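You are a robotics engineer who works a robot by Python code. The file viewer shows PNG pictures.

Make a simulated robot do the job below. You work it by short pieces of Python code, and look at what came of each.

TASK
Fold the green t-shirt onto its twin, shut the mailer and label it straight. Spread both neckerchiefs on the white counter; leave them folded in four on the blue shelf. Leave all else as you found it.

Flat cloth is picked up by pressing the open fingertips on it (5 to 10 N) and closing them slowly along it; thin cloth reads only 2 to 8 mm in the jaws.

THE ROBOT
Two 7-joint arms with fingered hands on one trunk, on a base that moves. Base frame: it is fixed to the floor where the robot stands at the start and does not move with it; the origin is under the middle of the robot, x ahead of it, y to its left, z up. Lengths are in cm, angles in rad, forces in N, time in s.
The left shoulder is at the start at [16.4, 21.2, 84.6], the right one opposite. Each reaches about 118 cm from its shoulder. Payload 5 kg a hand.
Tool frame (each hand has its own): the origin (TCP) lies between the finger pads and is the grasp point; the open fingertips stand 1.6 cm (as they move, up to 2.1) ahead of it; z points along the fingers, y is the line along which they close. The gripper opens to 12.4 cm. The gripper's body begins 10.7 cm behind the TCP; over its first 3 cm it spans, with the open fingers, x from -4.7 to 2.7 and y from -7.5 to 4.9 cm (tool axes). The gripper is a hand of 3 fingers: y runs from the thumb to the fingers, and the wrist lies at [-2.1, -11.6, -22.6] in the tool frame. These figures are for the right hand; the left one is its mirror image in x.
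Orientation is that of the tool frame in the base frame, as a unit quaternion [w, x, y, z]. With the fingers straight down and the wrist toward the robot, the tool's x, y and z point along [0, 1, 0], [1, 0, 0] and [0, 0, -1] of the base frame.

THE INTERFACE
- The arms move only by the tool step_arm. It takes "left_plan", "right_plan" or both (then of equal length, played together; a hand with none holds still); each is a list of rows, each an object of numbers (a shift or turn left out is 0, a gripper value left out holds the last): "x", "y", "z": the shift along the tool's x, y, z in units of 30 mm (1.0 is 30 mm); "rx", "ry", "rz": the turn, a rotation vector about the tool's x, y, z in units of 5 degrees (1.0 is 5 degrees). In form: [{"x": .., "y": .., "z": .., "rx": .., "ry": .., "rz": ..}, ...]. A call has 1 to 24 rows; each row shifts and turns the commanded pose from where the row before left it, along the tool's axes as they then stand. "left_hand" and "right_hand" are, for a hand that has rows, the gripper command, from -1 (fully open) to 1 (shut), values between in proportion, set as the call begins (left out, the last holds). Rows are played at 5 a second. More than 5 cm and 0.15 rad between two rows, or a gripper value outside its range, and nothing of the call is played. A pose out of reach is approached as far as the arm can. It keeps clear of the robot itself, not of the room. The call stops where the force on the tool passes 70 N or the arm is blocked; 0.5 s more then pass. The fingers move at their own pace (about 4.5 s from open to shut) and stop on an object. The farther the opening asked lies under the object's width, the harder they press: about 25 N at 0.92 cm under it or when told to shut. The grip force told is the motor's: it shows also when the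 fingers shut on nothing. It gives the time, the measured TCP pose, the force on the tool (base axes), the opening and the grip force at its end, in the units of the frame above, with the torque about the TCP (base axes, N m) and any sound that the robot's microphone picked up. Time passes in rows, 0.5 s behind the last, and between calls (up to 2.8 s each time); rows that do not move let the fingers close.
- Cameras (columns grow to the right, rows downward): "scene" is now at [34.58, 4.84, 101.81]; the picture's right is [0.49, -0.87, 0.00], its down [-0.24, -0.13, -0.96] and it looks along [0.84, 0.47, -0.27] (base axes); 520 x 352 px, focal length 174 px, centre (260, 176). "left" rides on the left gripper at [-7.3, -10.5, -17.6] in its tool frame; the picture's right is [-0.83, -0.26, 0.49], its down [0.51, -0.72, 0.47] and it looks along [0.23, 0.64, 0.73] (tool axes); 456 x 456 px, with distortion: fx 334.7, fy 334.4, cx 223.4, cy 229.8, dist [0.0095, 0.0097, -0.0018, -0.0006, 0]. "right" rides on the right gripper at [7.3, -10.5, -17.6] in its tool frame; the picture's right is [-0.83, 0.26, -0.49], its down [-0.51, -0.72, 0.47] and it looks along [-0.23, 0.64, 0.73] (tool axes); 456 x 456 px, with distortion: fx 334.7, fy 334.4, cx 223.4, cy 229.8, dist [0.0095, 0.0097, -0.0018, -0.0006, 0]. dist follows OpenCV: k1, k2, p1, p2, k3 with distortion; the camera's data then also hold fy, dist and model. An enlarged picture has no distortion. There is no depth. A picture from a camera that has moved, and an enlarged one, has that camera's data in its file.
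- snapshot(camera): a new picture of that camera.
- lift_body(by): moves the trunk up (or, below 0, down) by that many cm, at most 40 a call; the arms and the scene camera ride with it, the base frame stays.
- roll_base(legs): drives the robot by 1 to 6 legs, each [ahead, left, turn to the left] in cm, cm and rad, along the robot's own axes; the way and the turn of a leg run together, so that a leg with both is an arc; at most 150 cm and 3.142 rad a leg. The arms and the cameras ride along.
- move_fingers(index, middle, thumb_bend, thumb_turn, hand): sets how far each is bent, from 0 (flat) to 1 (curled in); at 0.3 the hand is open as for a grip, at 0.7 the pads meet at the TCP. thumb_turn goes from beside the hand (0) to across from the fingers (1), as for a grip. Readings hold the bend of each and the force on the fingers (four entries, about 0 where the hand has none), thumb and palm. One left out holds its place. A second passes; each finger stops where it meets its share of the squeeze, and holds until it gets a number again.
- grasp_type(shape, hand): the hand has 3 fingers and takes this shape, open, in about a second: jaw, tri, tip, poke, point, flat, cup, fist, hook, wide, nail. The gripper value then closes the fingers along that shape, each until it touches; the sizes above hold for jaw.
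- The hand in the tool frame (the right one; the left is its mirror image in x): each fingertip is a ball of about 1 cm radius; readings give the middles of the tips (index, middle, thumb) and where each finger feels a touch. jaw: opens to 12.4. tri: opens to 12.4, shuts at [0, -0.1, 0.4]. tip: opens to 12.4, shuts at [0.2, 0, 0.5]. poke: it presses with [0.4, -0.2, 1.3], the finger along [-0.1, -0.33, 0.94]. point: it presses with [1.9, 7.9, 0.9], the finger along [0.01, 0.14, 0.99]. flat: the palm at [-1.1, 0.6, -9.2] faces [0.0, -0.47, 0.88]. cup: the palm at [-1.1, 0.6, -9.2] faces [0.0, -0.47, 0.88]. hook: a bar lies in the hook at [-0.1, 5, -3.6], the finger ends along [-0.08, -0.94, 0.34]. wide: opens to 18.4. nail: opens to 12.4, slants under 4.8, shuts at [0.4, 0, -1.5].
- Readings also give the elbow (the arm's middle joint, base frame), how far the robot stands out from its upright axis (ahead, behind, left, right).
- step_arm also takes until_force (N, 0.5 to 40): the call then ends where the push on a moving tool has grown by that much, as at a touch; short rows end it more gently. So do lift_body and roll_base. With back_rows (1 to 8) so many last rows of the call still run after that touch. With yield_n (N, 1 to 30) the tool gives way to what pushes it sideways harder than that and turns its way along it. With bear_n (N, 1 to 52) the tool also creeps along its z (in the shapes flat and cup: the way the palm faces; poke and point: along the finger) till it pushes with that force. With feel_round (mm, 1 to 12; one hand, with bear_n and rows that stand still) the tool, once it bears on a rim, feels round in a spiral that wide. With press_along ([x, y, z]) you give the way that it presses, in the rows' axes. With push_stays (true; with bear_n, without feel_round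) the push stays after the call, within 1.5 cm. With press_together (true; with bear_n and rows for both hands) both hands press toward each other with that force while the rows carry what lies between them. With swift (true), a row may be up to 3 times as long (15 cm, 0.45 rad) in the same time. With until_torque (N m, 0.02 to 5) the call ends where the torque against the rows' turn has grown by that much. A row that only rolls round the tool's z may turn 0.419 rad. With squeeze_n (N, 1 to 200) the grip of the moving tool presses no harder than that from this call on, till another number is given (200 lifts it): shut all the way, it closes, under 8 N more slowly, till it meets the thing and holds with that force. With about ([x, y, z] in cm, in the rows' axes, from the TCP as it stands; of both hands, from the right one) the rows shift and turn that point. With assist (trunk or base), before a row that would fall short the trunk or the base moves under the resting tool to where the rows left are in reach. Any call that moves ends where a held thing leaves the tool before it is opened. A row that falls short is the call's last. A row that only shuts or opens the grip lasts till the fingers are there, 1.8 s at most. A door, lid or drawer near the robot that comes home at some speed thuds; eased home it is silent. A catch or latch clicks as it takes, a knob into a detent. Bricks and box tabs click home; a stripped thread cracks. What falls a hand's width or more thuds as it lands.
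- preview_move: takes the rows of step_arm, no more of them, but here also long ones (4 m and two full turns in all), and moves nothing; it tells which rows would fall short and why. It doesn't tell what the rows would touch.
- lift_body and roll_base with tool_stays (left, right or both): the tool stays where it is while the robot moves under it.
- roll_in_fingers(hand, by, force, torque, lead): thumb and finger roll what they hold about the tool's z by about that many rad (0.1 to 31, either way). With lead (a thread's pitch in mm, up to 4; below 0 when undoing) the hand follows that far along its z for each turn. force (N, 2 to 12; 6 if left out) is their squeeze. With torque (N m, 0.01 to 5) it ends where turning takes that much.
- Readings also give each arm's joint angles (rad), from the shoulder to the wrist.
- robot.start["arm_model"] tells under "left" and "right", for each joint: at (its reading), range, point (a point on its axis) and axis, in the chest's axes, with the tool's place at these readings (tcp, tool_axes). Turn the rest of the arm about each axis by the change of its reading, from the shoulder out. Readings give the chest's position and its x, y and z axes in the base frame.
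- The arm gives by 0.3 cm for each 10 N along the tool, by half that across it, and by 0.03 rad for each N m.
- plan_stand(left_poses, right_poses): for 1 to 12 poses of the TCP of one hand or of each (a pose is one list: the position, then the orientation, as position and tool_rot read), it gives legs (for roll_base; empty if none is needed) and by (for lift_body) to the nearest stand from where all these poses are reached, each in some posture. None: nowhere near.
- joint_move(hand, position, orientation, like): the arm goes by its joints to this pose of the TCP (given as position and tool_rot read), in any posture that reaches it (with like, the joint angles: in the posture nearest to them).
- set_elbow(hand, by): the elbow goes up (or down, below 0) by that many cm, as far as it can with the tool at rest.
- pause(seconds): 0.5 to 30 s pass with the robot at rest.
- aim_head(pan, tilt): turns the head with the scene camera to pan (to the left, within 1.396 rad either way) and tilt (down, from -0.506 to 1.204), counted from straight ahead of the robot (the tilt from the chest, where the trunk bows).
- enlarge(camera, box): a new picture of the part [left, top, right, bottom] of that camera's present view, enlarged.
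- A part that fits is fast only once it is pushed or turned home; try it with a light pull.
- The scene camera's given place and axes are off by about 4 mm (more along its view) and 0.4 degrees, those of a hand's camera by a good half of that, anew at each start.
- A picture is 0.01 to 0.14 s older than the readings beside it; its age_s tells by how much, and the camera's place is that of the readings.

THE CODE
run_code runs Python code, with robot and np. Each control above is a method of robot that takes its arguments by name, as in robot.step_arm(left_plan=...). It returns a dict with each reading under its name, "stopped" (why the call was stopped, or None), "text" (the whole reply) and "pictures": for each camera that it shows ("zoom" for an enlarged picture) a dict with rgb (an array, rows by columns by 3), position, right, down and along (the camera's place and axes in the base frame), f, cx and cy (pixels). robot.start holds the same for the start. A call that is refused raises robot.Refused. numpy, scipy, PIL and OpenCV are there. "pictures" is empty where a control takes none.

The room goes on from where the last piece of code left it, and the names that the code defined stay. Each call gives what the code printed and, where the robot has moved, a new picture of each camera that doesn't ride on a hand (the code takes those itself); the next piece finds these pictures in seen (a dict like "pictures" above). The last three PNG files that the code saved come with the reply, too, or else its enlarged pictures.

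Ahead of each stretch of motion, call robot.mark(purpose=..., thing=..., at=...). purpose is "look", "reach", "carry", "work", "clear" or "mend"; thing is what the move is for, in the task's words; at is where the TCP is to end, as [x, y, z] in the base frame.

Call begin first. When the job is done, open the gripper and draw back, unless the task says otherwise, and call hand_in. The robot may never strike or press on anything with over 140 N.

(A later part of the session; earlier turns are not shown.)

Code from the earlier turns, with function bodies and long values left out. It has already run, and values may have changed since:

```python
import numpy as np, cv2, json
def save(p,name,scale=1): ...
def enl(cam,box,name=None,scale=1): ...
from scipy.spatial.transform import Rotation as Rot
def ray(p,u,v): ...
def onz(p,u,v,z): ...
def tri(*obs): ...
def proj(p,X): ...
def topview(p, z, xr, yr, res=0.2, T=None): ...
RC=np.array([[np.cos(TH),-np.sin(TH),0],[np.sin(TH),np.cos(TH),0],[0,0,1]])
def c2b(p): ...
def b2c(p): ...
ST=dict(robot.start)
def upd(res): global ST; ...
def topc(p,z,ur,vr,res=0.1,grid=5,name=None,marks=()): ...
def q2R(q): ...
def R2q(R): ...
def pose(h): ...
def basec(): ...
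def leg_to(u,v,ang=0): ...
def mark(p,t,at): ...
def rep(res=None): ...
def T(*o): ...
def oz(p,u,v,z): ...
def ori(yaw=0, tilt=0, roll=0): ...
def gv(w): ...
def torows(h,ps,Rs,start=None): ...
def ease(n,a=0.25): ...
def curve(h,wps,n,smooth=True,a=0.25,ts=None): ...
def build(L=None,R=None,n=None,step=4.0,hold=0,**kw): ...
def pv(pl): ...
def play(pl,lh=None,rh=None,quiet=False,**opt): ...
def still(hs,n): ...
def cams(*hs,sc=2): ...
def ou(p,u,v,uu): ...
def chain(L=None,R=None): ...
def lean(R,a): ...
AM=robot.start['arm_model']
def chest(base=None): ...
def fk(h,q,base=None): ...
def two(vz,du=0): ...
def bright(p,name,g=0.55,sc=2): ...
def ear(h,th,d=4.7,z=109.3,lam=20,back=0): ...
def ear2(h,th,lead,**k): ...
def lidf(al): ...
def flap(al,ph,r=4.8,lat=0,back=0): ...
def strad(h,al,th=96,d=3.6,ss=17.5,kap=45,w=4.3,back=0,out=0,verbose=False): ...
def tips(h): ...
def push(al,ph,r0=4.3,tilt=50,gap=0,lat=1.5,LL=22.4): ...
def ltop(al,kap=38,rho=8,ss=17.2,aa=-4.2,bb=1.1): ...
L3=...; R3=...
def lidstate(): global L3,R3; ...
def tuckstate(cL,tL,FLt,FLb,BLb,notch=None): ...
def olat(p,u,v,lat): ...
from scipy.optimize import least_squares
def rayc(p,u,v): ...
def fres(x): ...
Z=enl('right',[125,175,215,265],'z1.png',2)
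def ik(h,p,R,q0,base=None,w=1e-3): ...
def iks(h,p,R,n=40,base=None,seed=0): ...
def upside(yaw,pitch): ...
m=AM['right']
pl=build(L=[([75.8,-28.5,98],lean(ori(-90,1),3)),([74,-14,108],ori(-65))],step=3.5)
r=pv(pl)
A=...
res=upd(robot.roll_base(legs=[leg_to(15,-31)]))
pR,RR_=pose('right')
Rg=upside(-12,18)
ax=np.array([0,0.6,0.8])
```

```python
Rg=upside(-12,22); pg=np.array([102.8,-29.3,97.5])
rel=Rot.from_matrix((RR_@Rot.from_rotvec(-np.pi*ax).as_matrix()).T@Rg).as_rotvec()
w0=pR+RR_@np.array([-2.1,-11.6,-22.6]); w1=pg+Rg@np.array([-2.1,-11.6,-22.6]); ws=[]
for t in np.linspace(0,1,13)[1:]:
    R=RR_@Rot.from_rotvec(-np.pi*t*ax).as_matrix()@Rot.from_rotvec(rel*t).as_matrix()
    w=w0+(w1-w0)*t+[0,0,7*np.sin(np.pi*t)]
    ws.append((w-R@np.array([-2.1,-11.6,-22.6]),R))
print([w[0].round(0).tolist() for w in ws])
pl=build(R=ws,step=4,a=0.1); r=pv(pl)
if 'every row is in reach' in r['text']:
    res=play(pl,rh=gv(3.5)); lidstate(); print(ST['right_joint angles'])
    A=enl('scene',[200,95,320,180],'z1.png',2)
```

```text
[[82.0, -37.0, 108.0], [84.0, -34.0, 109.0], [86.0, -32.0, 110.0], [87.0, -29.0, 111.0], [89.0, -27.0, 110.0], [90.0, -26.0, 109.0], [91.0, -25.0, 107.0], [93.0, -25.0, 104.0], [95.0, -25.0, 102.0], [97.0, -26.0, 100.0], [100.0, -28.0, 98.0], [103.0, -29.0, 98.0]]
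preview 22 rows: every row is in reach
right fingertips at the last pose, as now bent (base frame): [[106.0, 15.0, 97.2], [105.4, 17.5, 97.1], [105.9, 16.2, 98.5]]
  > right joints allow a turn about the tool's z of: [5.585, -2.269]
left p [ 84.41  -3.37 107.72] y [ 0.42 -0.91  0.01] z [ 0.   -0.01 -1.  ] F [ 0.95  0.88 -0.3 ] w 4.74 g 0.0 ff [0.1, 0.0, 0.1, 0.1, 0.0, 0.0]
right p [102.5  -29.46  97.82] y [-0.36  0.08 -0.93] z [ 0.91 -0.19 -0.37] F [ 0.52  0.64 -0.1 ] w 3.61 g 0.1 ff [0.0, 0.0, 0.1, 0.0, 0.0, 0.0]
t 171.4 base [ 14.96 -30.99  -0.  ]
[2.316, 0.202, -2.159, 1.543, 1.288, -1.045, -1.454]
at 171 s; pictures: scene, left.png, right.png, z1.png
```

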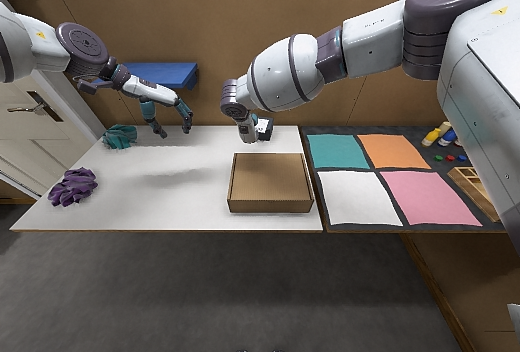

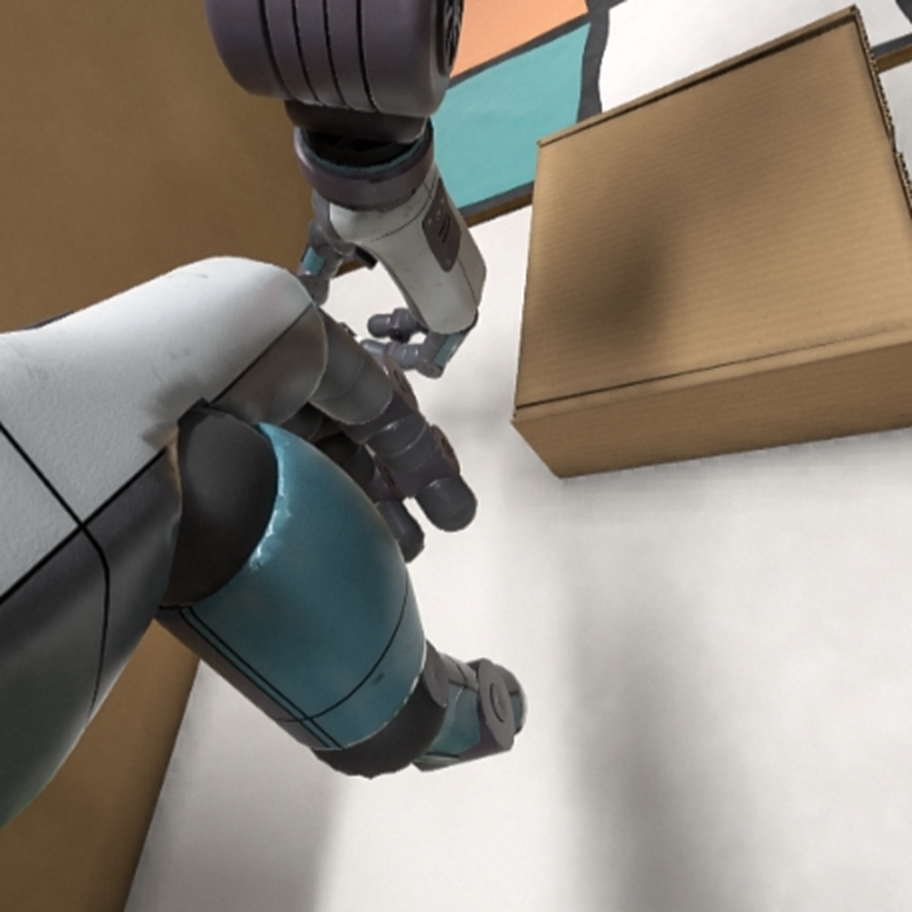

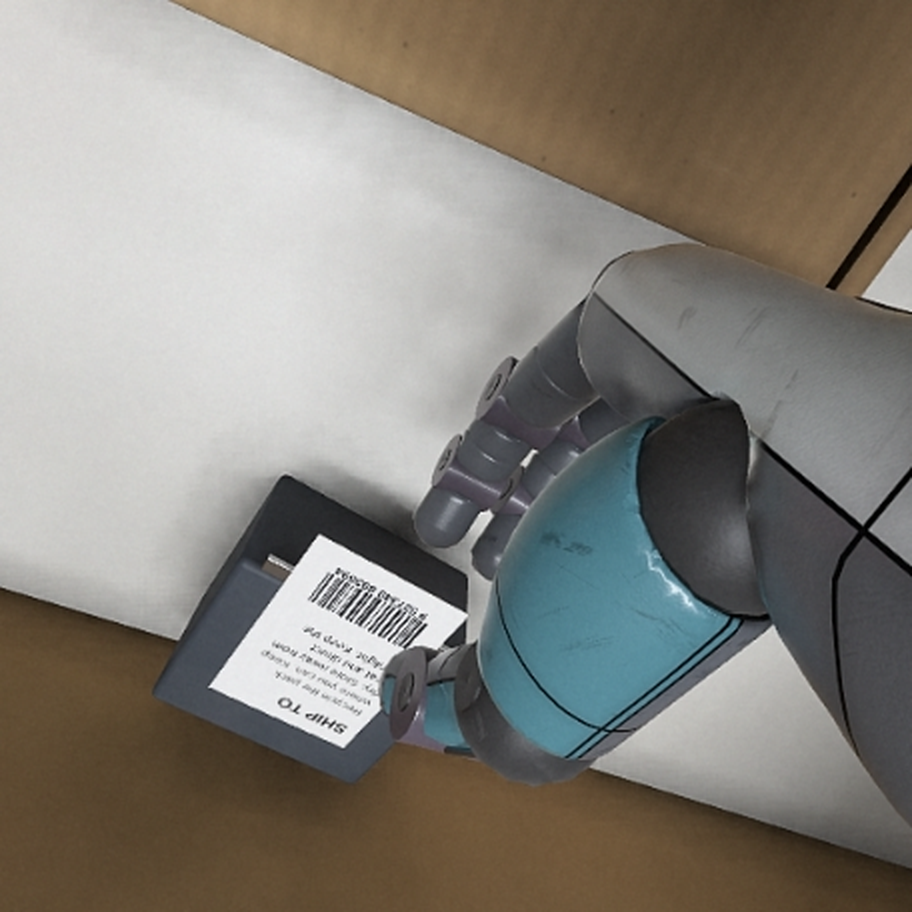

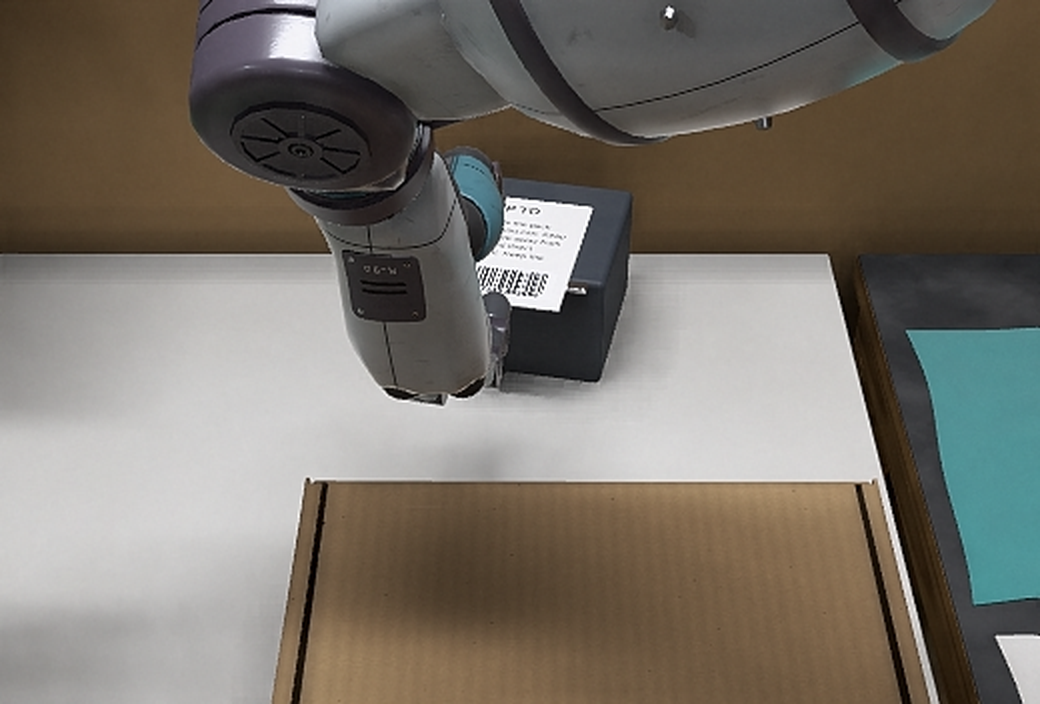

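```python
Zs=enl('right',[70,230,250,400],'z2.png',2)
for n,a,b_ in[('NL',(461,611),(184,196)),('NR',(321,534),(445,441)),('FR',(208,687),(753,419)),('FL',(343,747),(516,208))]:
    print(n,T((R3,a[0]/2,a[1]/2),(Z,b_[0]/2,b_[1]/2)),oz(R3,a[0]/2,a[1]/2,92.0))
print('NR scene',T((R3,321/2,534/2),(A,559/2,311/2)),'FR',T((R3,208/2,687/2),(A,593/2,206/2)))
print('bar',oz(R3,270/2,554/2,91.8),oz(R3,292/2,566/2,91.8))
print('lid back edge',oz(R3,170/2,2/2,92.4),oz(R3,705/2,243/2,92.4))
```

```text
NL (array([107.96, -26.51,  91.64]), [0.48, 0.48]) [107.85 -27.07  92.  ]
NR (array([106.48, -33.67,  91.65]), [0.28, 0.28]) [106.36 -33.91  92.  ]
FR (array([117.18, -36.13,  91.99]), [0.3, 0.3]) [117.47 -36.37  92.  ]
FL (array([118.82, -28.75,  91.86]), [0.32, 0.32]) [118.88 -29.04  92.  ]
NR scene (array([107.58, -33.69,  90.51]), [0.22, 0.22]) FR (array([120.48, -36.29,  89.64]), [0.33, 0.33])
bar [108.43 -35.62  91.8 ] [108.67 -34.58  91.8 ]
lid back edge [ 90.52 -42.73  92.4 ] [ 90.46 -26.08  92.4 ]
at 171 s; pictures: z2.png
```

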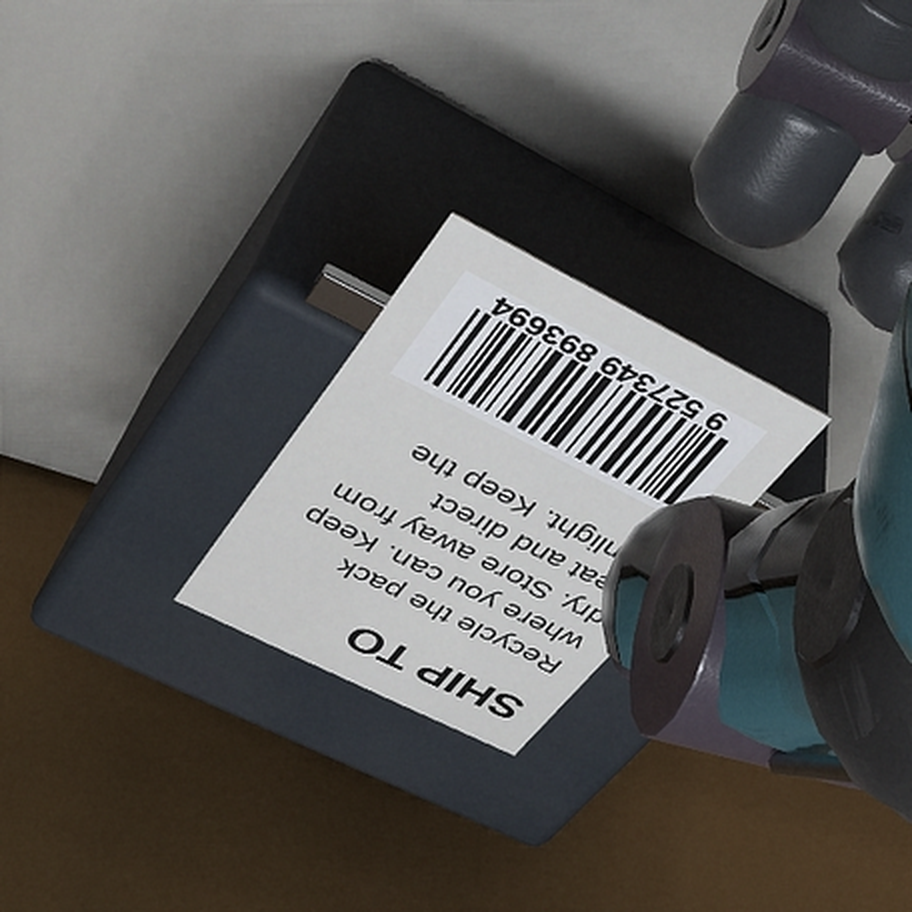

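```python
cs={}
for n,a,b_ in[('NL',(831,417),(184,196)),('NR',(453,213),(445,441)),('FR',(175,600),(753,419)),('FL',(515,755),(516,208))]:
    cs[n]=oz(Zs,a[0]/2,a[1]/2,92.0); print(n,T((Zs,a[0]/2,a[1]/2),(Z,b_[0]/2,b_[1]/2)),cs[n])
for a,b_ in(('NL','NR'),('FL','FR'),('FL','NL'),('FR','NR')):
    d=cs[a]-cs[b_]; print(a,b_,np.linalg.norm(d),np.degrees(np.arctan2(d[1],d[0])))
print('bar',oz(Zs,326/2,265/2,91.8),oz(Zs,757/2,492/2,91.8))
```

```text
NL (array([108.22, -26.23,  91.49]), [0.32, 0.32]) [107.9 -26.7  92. ]
NR (array([106.49, -33.69,  91.66]), [0.31, 0.31]) [106.41 -33.97  92.  ]
FR (array([117.21, -36.1 ,  91.96]), [0.27, 0.27]) [117.43 -36.31  92.  ]
FL (array([118.92, -28.71,  91.81]), [0.31, 0.31]) [118.91 -29.    92.  ]
NL NR 7.425129424124186 78.363426703047
FL FR 7.466094404245784 78.55342693233071
FL NL 11.23937018896089 -11.796079584851471
FR NR 11.264316601529092 -12.003887604280635
bar [108.49 -35.64  91.8 ] [110.29 -27.15  91.8 ]
at 171 s; pictures: none, as the robot has not moved
```

```python
pl=build(R=[([104.3,-29.75,93.6],upside(-11.8,21)),([108.05,-30.5,92.1],upside(-11.8,17))],step=1.5); r=pv(pl)
if 'every row is in reach' in r['text']:
    res=play(pl,until_force=4)
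    if not res['stopped']:
        res=play(still(['right'],8),rh=1,squeeze_n=8)
    lidstate(); print(tips('right'))
    Zs=enl('right',[100,220,300,420],'z2.png',2)
```

```text
preview 8 rows: every row is in reach
right fingertips at the last pose, as now bent (base frame): [[110.8, 16.4, 89.3], [110.3, 18.7, 89.3], [112.0, 17.5, 94.7]]
  > right joints allow a turn about the tool's z of: [2.443, -2.269]
left p [ 84.44  -3.38 107.7 ] y [ 0.42 -0.91  0.01] z [ 0.   -0.01 -1.  ] F [ 0.33  0.73 -0.1 ] w 4.74 g 0.0 ff [0.0, 0.1, 0.0, 0.1, 0.0, 0.0]
right p [108.08 -30.57  92.03] y [-0.29  0.06 -0.96] z [ 0.93 -0.2  -0.29] F [0.17 0.14 0.1 ] w 3.61 g 0.0 ff [0.0, 0.0, 0.0, 0.0, 0.0, 0.0]
t 175.3 base [ 14.96 -30.99  -0.  ]
  > right joints allow a turn about the tool's z of: [2.443, -2.269]
left p [ 84.44  -3.37 107.7 ] y [ 0.42 -0.91  0.01] z [ 0.   -0.01 -1.  ] F [ 0.42  0.91 -0.1 ] w 4.74 g 0.1 ff [0.1, 0.0, 0.1, 0.0, 0.0, 0.1]
right p [108.1  -30.57  92.05] y [-0.29  0.06 -0.96] z [ 0.94 -0.2  -0.29] F [ 1.08 -0.05  0.2 ] w 0.02 g 8.6 ff [2.4, 2.1, 0.0, 0.1, 5.3, 0.0]
t 178.9 base [ 14.96 -30.99  -0.  ]
[[108.13 -31.57  91.35]
 [108.76 -29.19  91.28]
 [108.66 -30.64  93.05]]
at 179 s; pictures: scene, left.png, right.png, z2.png
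```

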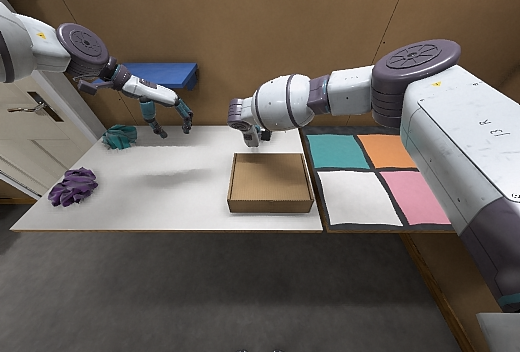

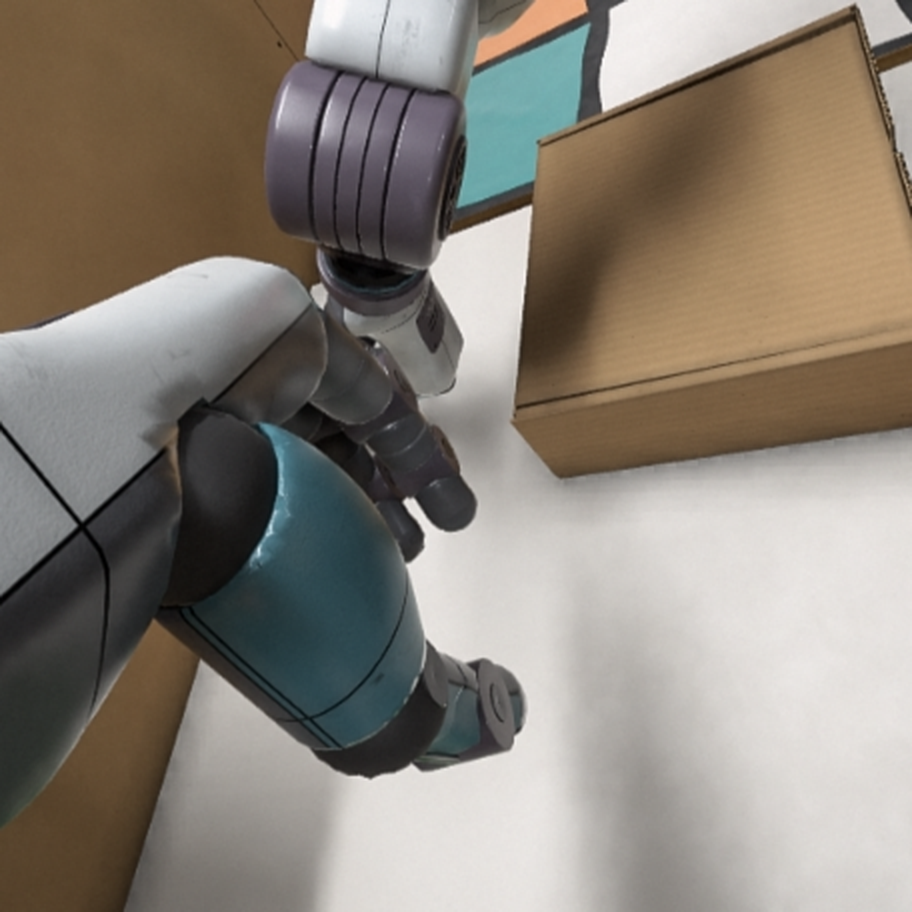

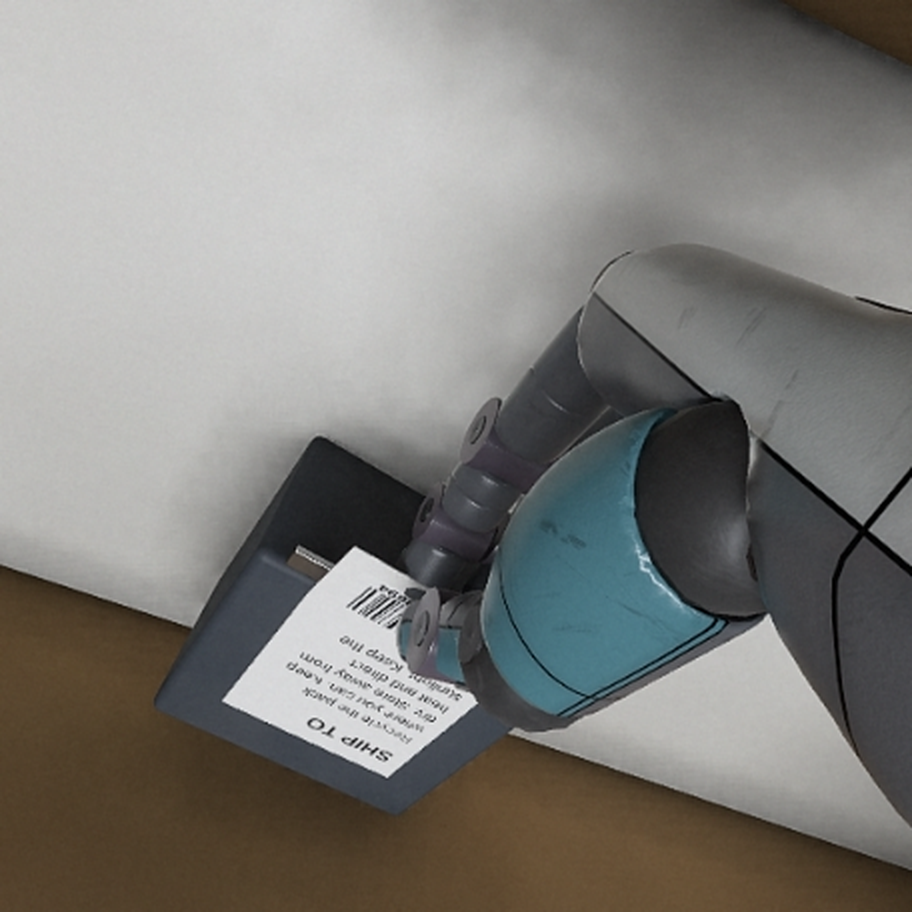

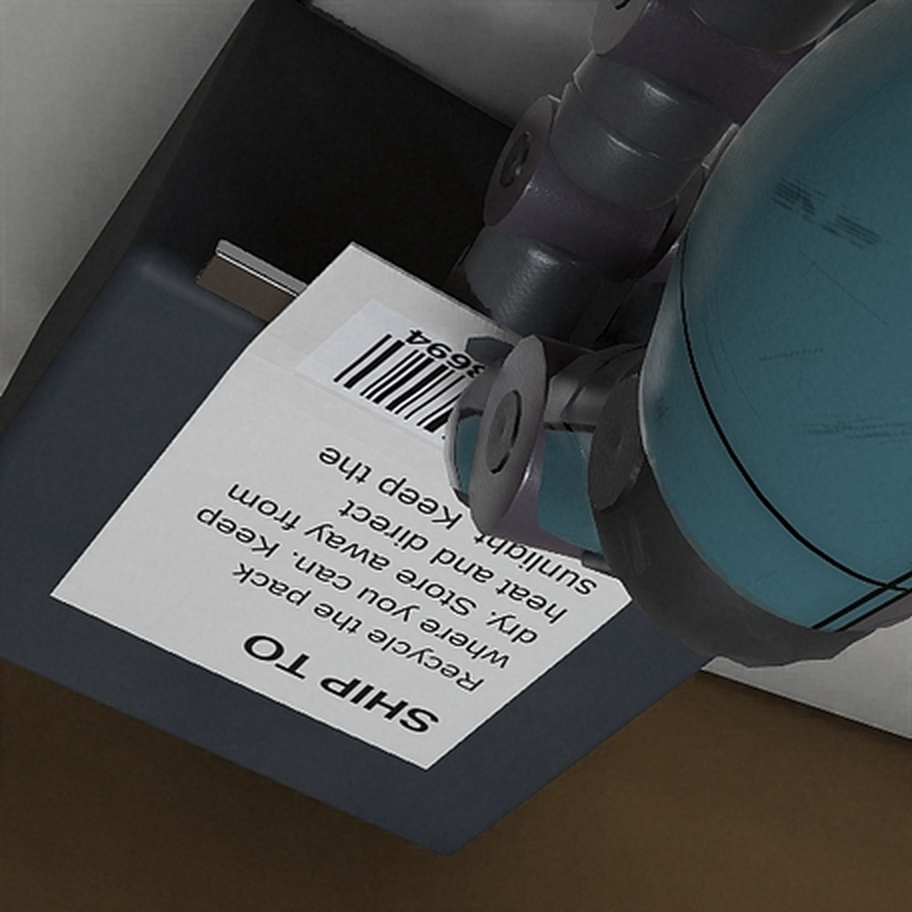

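```python
mark('carry','label',[74.5,-34.7,95])
pl=build(R=[([108.7,-30.7,96],upside(-11.8,22))],step=1.0,a=0.1); r=pv(pl)
res=play(pl,until_force=5); lidstate()
Zs=enl('right',[100,220,300,420],'z2.png',2)
```

```text
preview 4 rows: every row is in reach
right fingertips at the last pose, as now bent (base frame): [[111.9, 16.5, 95.3], [111.4, 18.9, 95.3], [112.2, 17.5, 96.9]]
  > right joints allow a turn about the tool's z of: [5.411, -2.094]
left p [ 84.43  -3.37 107.7 ] y [ 0.42 -0.91  0.01] z [ 0.   -0.01 -1.  ] F [ 0.91  1.01 -0.1 ] w 4.74 g 0.0 ff [0.1, 0.0, 0.1, 0.0, 0.1, 0.1]
right p [108.7  -30.68  96.04] y [-0.36  0.08 -0.93] z [ 0.91 -0.19 -0.37] F [-0.41  0.08 -0.4 ] w 0.01 g 7.6 ff [3.3, 2.4, 0.1, 0.0, 5.4, 0.0]
t 181.1 base [ 14.96 -30.99  -0.  ]
at 181 s; pictures: scene, left.png, right.png, z2.png
```

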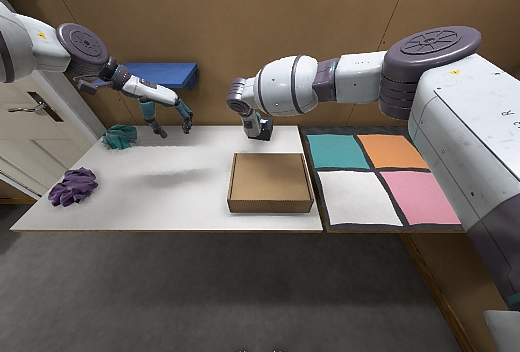

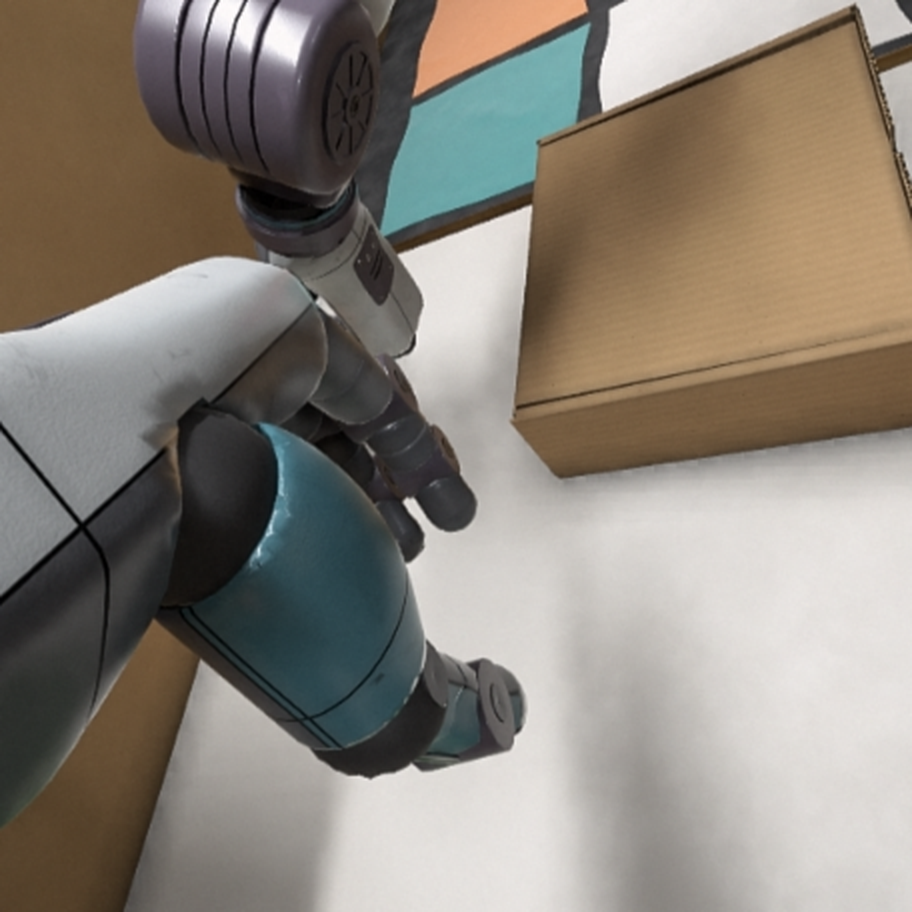

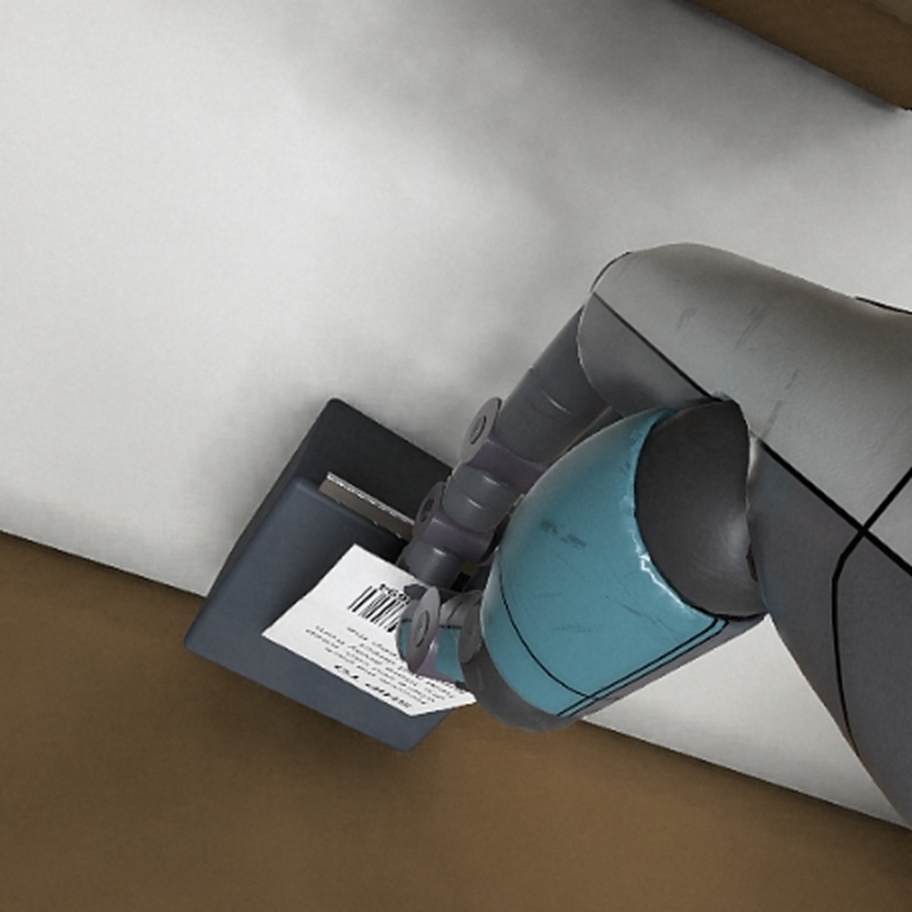

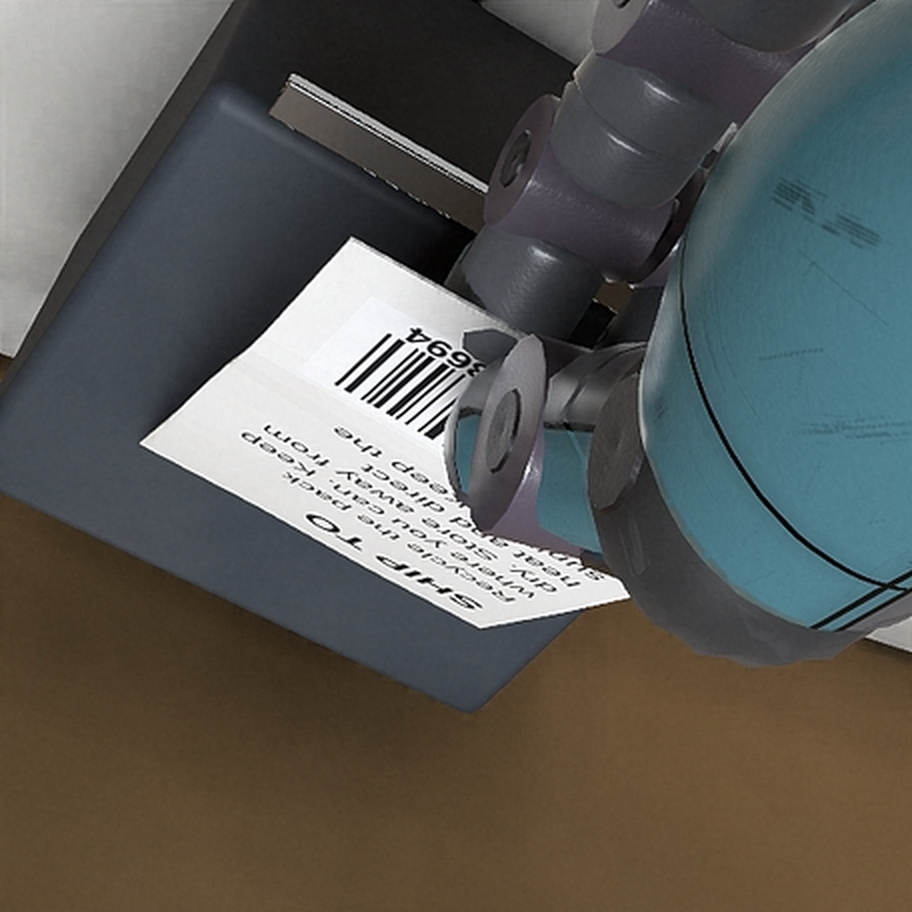

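```python
pl=build(R=[([107,-31,100.5],upside(-11,22)),([90,-33.5,102],upside(-5,25)),([74.5,-34.8,99.5],upside(-0.45,27))],
         L=[([84.5,-6,107.5],ori(-68,2)),([84.5,-12,107],ori(-78,8)),([84,-19,104],ori(-90,12))],step=3.2,ts=[0.15,0.58,1]); r=pv(pl)
if 'every row is in reach' in r['text']:
    res=play(pl,lh=gv(3)); lidstate()
    A=enl('scene',[205,130,335,225],'z1.png',2)
```

```text
preview 19 rows: every row is in reach
left fingertips at the last pose, as now bent (base frame): [[84.9, 14.3, 104.2], [87.0, 15.3, 104.2], [82.8, 20.8, 102.9]]
right fingertips at the last pose, as now bent (base frame): [[82.6, -1.4, 98.8], [81.7, 0.8, 98.9], [82.9, -0.4, 100.4]]
  > left joints allow a turn about the tool's z of: [1.745, -0.873]
  > right joints allow a turn about the tool's z of: [5.76, -2.094]
left p [ 83.95 -19.   103.97] y [ 0.   -0.98  0.21] z [-0.   -0.21 -0.98] F [0.12 0.5  0.2 ] w 3.08 g 0.0 ff [0.0, 0.1, 0.0, 0.1, 0.1, 0.1]
right p [ 74.47 -34.79  99.52] y [-0.46  0.01 -0.89] z [ 0.89 -0.01 -0.46] F [-0.32  0.26 -0.4 ] w 0.0 g 8.2 ff [3.5, 2.3, 0.0, 0.0, 5.7, 0.0]
t 185.4 base [ 14.96 -30.99  -0.  ]
at 185 s; pictures: scene, left.png, right.png, z1.png
```

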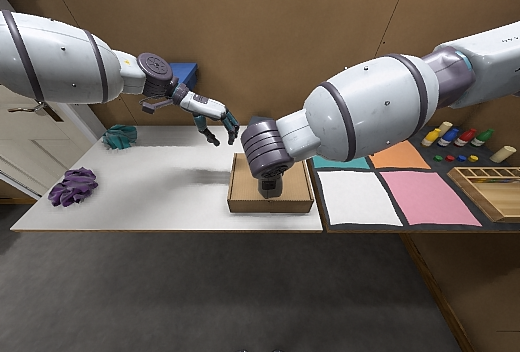

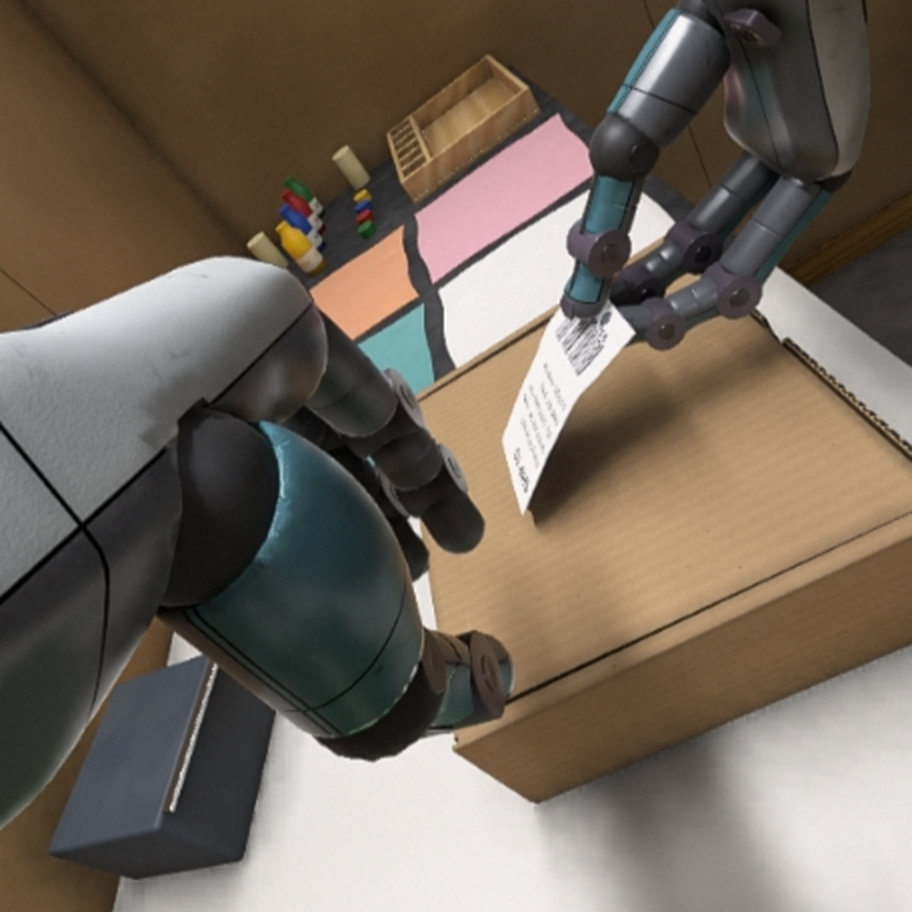

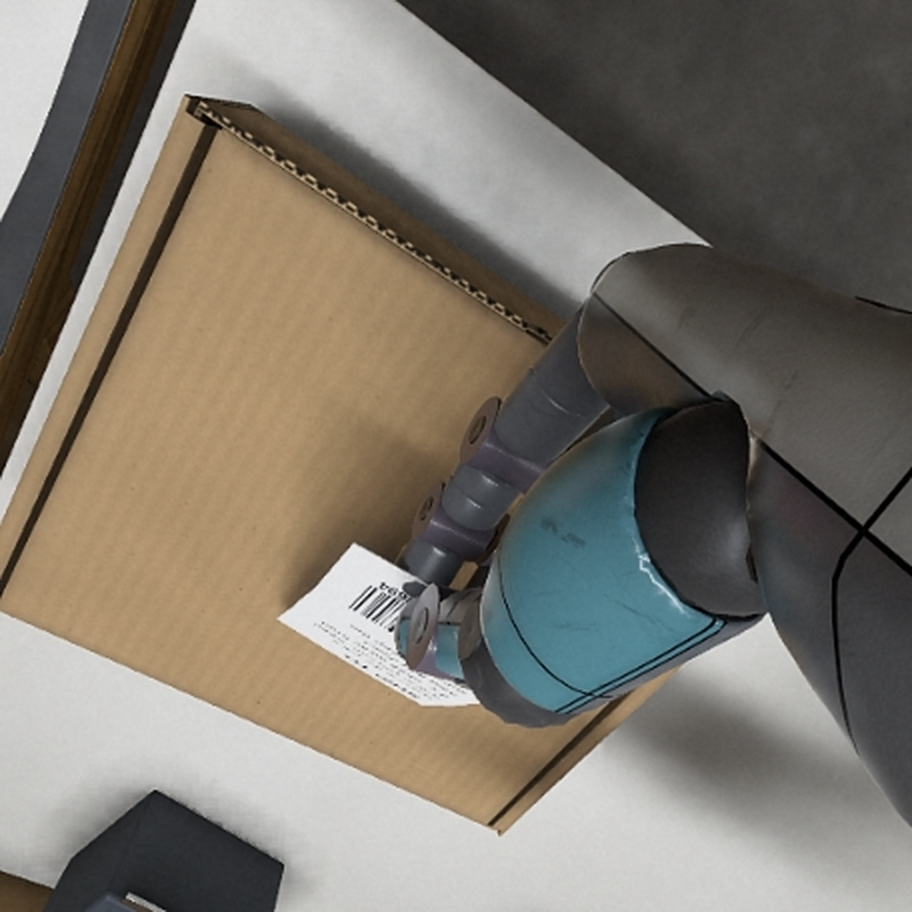

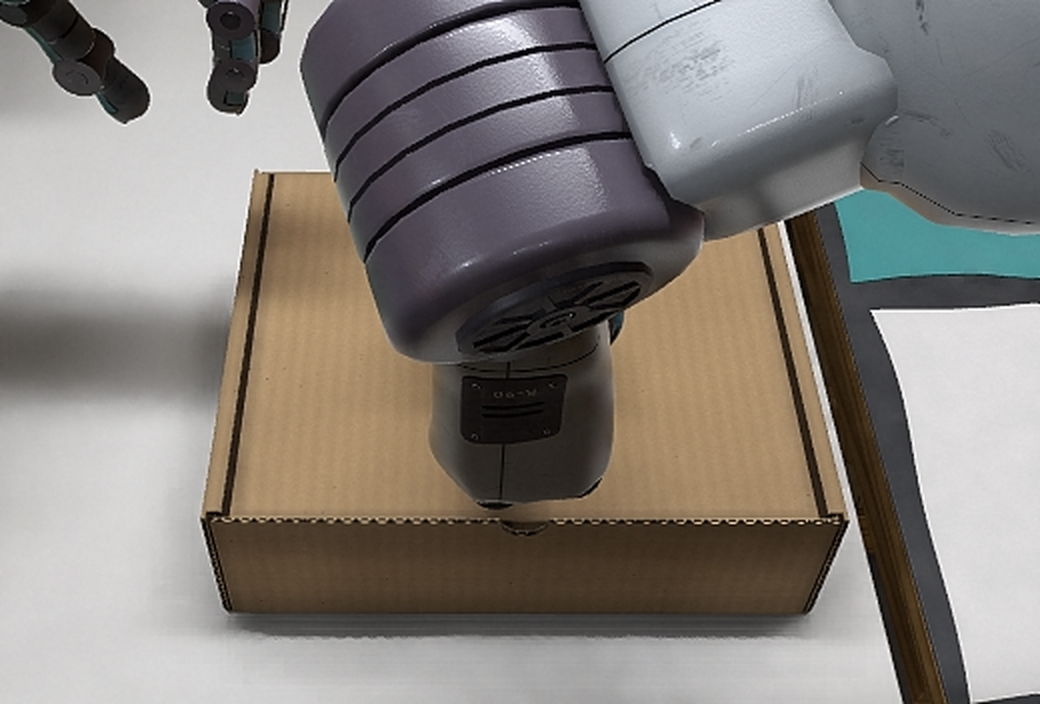

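```python
ZL_=enl('left',[230,140,340,270],'z1.png',2); Zs=enl('right',[120,250,260,370],'z2.png',2)
FLc=T((L3,523/2,513/2),(R3,423/2,706/2)); FRc=T((L3,503/2,441/2),(R3,279/2,619/2)); print(FLc,FRc)
def ang(a,b_): d=a-b_; return np.degrees(np.arctan2(-d[0],d[1]))
print('label far edge',ang(FLc[0],FRc[0]),np.linalg.norm(FLc[0]-FRc[0]))
zz=(FLc[0][2]+FRc[0][2])/2
print('R only',ang(oz(R3,423/2,706/2,zz),oz(R3,279/2,619/2,zz)),'L only',ang(oz(L3,523/2,513/2,zz),oz(L3,503/2,441/2,zz)))
b1,b2=oz(R3,490/2,827/2,92.4),oz(R3,1/2,611/2,92.4); print('lid back',b1,b2,ang(b1,b2))
f1,f2=oz(R3,549/2,342/2,92.4),oz(R3,222/2,128/2,92.4); print('lid front',f1,f2,ang(f1,f2))
s1,s2=oz(R3,214/2,127/2,92.4),oz(R3,3/2,590/2,92.4); d=s2-s1; print('side',s1,s2,np.degrees(np.arctan2(d[1],d[0])))
print('L shadow corner',oz(L3,534/2,523/2,92.4))
```

```text
(array([ 83.07, -30.45,  94.59]), [0.05, 0.05]) (array([ 82.98, -37.87,  93.69]), [0.1, 0.1])
label far edge -0.6857166954840377 7.473950239654377
R only -5.88449477379039 L only -3.1604584842782906
lid back [ 90.49 -21.51  92.4 ] [ 90.69 -48.31  92.4 ] 0.42512114173440696
lid front [ 67.08 -35.22  92.4 ] [ 67.29 -48.42  92.4 ] 0.9229016591063989
side [ 67.41 -48.65  92.4 ] [ 89.5 -48.6  92.4] 0.13001648191799212
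L shadow corner [ 83.16 -31.52  92.4 ]
at 185 s; pictures: z1.png, z2.png
```

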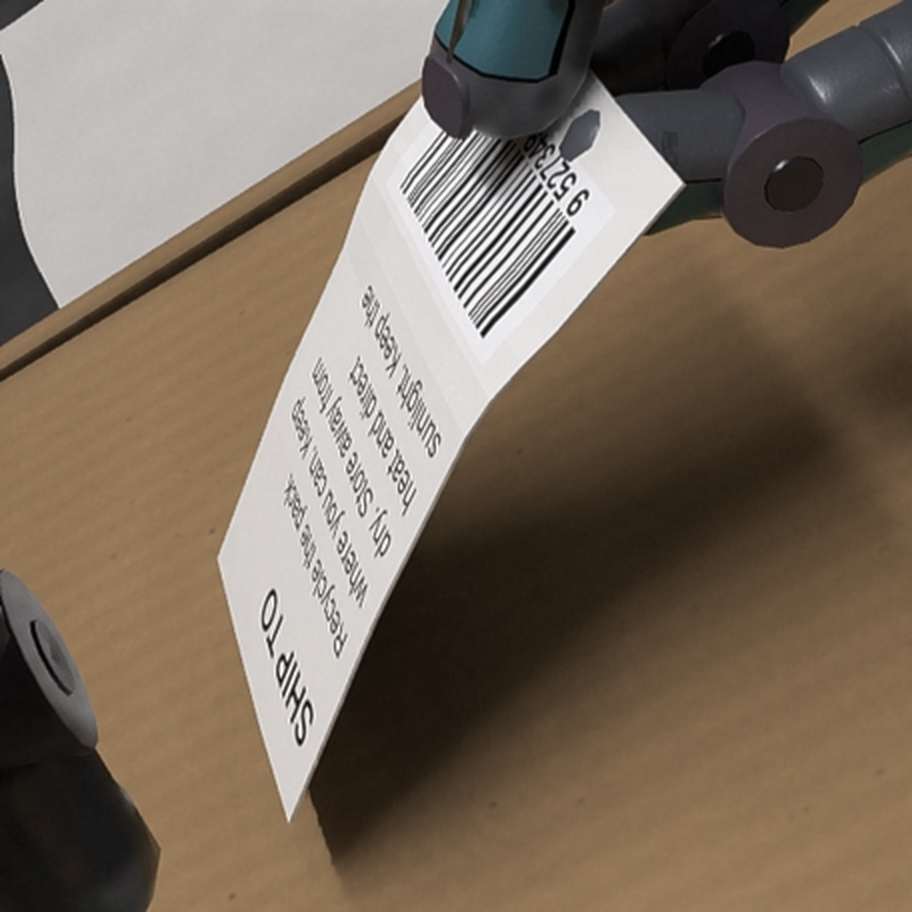

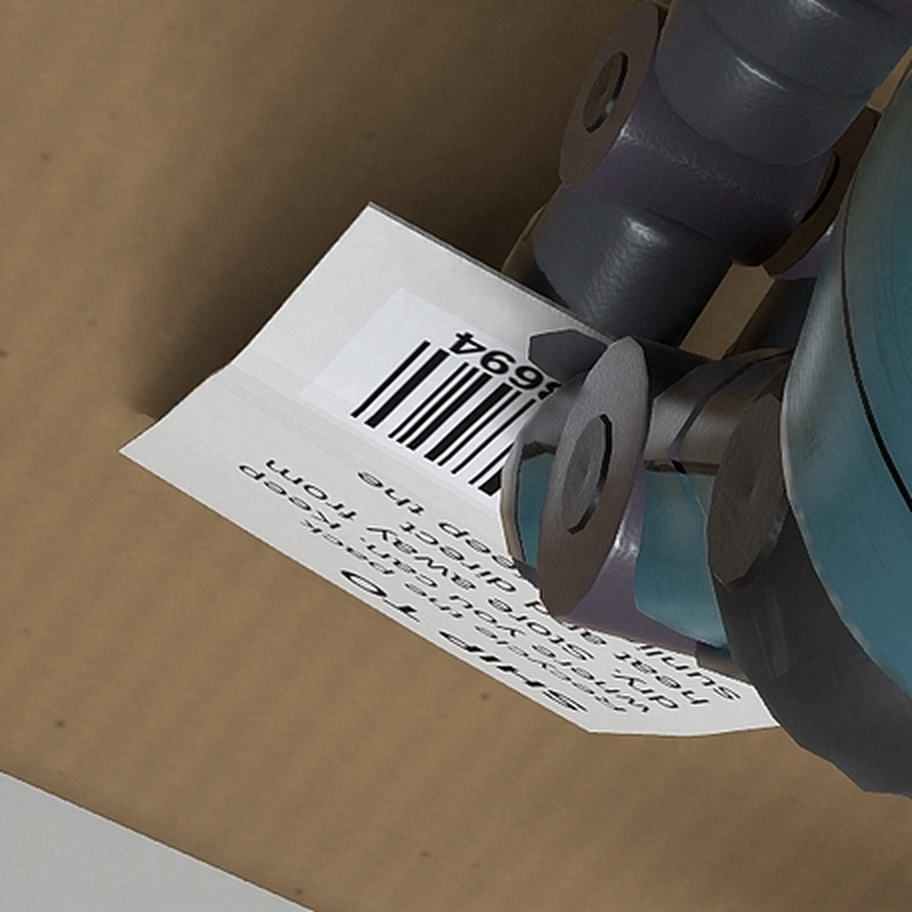

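```python
def camat(h,p,R,like):
    p0,R0=pose(h); c=dict(like); M=RC@R@R0.T@RC.T
    c['position']=c2b(p+R@R0.T@(b2c(like['position'])-p0))
    for k in('right','down','along'): c[k]=M@np.array(like[k])
    return c
C0=camat('right',np.array([108.1,-30.57,92.05]),upside(-11.8,17),R3)
a,b_=oz(C0,390/2,778/2,92),oz(C0,222/2,702/2,92); print('at pinch far corners',a,b_,ang(a,b_))
FLc=T((ZL_,289/2,822/2),(Zs,591/2,732/2)); FRc=T((ZL_,217/2,559/2),(Zs,119/2,451/2)); print(FLc,FRc,ang(FLc[0],FRc[0]))
print('barcode R far',T((ZL_,403/2,195/2),(Zs,352/2,417/2)),'kinkR',T((ZL_,348/2,238/2),(Zs,222/2,370/2)))
print('S of SHIP',T((ZL_,302/2,735/2),(Zs,565/2,703/2)),'O of TO',T((ZL_,269/2,603/2),(Zs,358/2,581/2)))
p,R=pose('right')
for nm,cam,px in(('NR',Zs,(370,203)),('NL',ZL_,(685,184)),('kinkL',ZL_,(490,400))):
    o,d=rayc(cam,*px); o=R.T@(o-p); d=R.T@d
    for yy in(-0.5,0,0.5): print(nm,o+d*(yy-o[1])/d[1],end=' ')
    print()
```

```text
at pinch far corners [118.77 -28.93  92.  ] [117.37 -36.3   92.  ] -10.743912490631562
(array([ 83.15, -30.49,  94.47]), [0.04, 0.04]) (array([ 82.99, -37.98,  93.74]), [0.09, 0.09]) -1.1929150402958173
barcode R far (array([ 76.98, -37.06,  98.78]), [0.11, 0.11]) kinkR (array([ 78.03, -38.28,  97.81]), [0.04, 0.04])
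S of SHIP (array([ 82.35, -31.37,  95.09]), [0.05, 0.05]) O of TO (array([ 82.12, -34.66,  94.98]), [0.08, 0.08])
NR [ 3.77 -0.5  -1.01] NR [ 3.6   0.   -0.18] NR [3.43 0.5  0.65] 
NL [-3.84 -0.5  -1.09] NL [-3.12  0.   -0.92] NL [-2.39  0.5  -0.75] 
kinkL [-3.34 -0.5   2.89] kinkL [-2.6   0.    3.17] kinkL [-1.85  0.5   3.45]
at 185 s; pictures: none, as the robot has not moved
```

```python
pl=build(R=[([75.7,-35.0,98.1],upside(-0.4,28)),([75.0,-35.0,96.6],upside(-0.4,30)),([74.5,-35.0,95.1],upside(-0.4,32))],step=0.8); r=pv(pl)
res=play(pl,until_force=4); lidstate()
ZL_=enl('left',[220,150,350,280],'z1.png',2); Zs=enl('right',[100,250,260,410],'z2.png',2)
```

```text
preview 9 rows: every row is in reach
right fingertips at the last pose, as now bent (base frame): [[82.6, -1.7, 94.3], [81.7, 0.6, 94.4], [83.1, -0.6, 95.9]]
  > right joints allow a turn about the tool's z of: [5.76, -2.094]
left p [ 83.96 -19.   103.97] y [ 0.   -0.98  0.21] z [-0.   -0.21 -0.98] F [ 0.24  0.77 -0.3 ] w 3.08 g 0.1 ff [0.0, 0.0, 0.0, 0.1, 0.1, 0.0]
right p [ 74.48 -35.    95.12] y [-0.53 -0.   -0.85] z [ 0.85 -0.   -0.53] F [-0.19  0.31  0.1 ] w 0.0 g 8.0 ff [3.4, 2.3, 0.0, 0.0, 5.7, 0.0]
t 188.0 base [ 14.96 -30.99  -0.  ]
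at 188 s; pictures: scene, right.png, z1.png, z2.png
```

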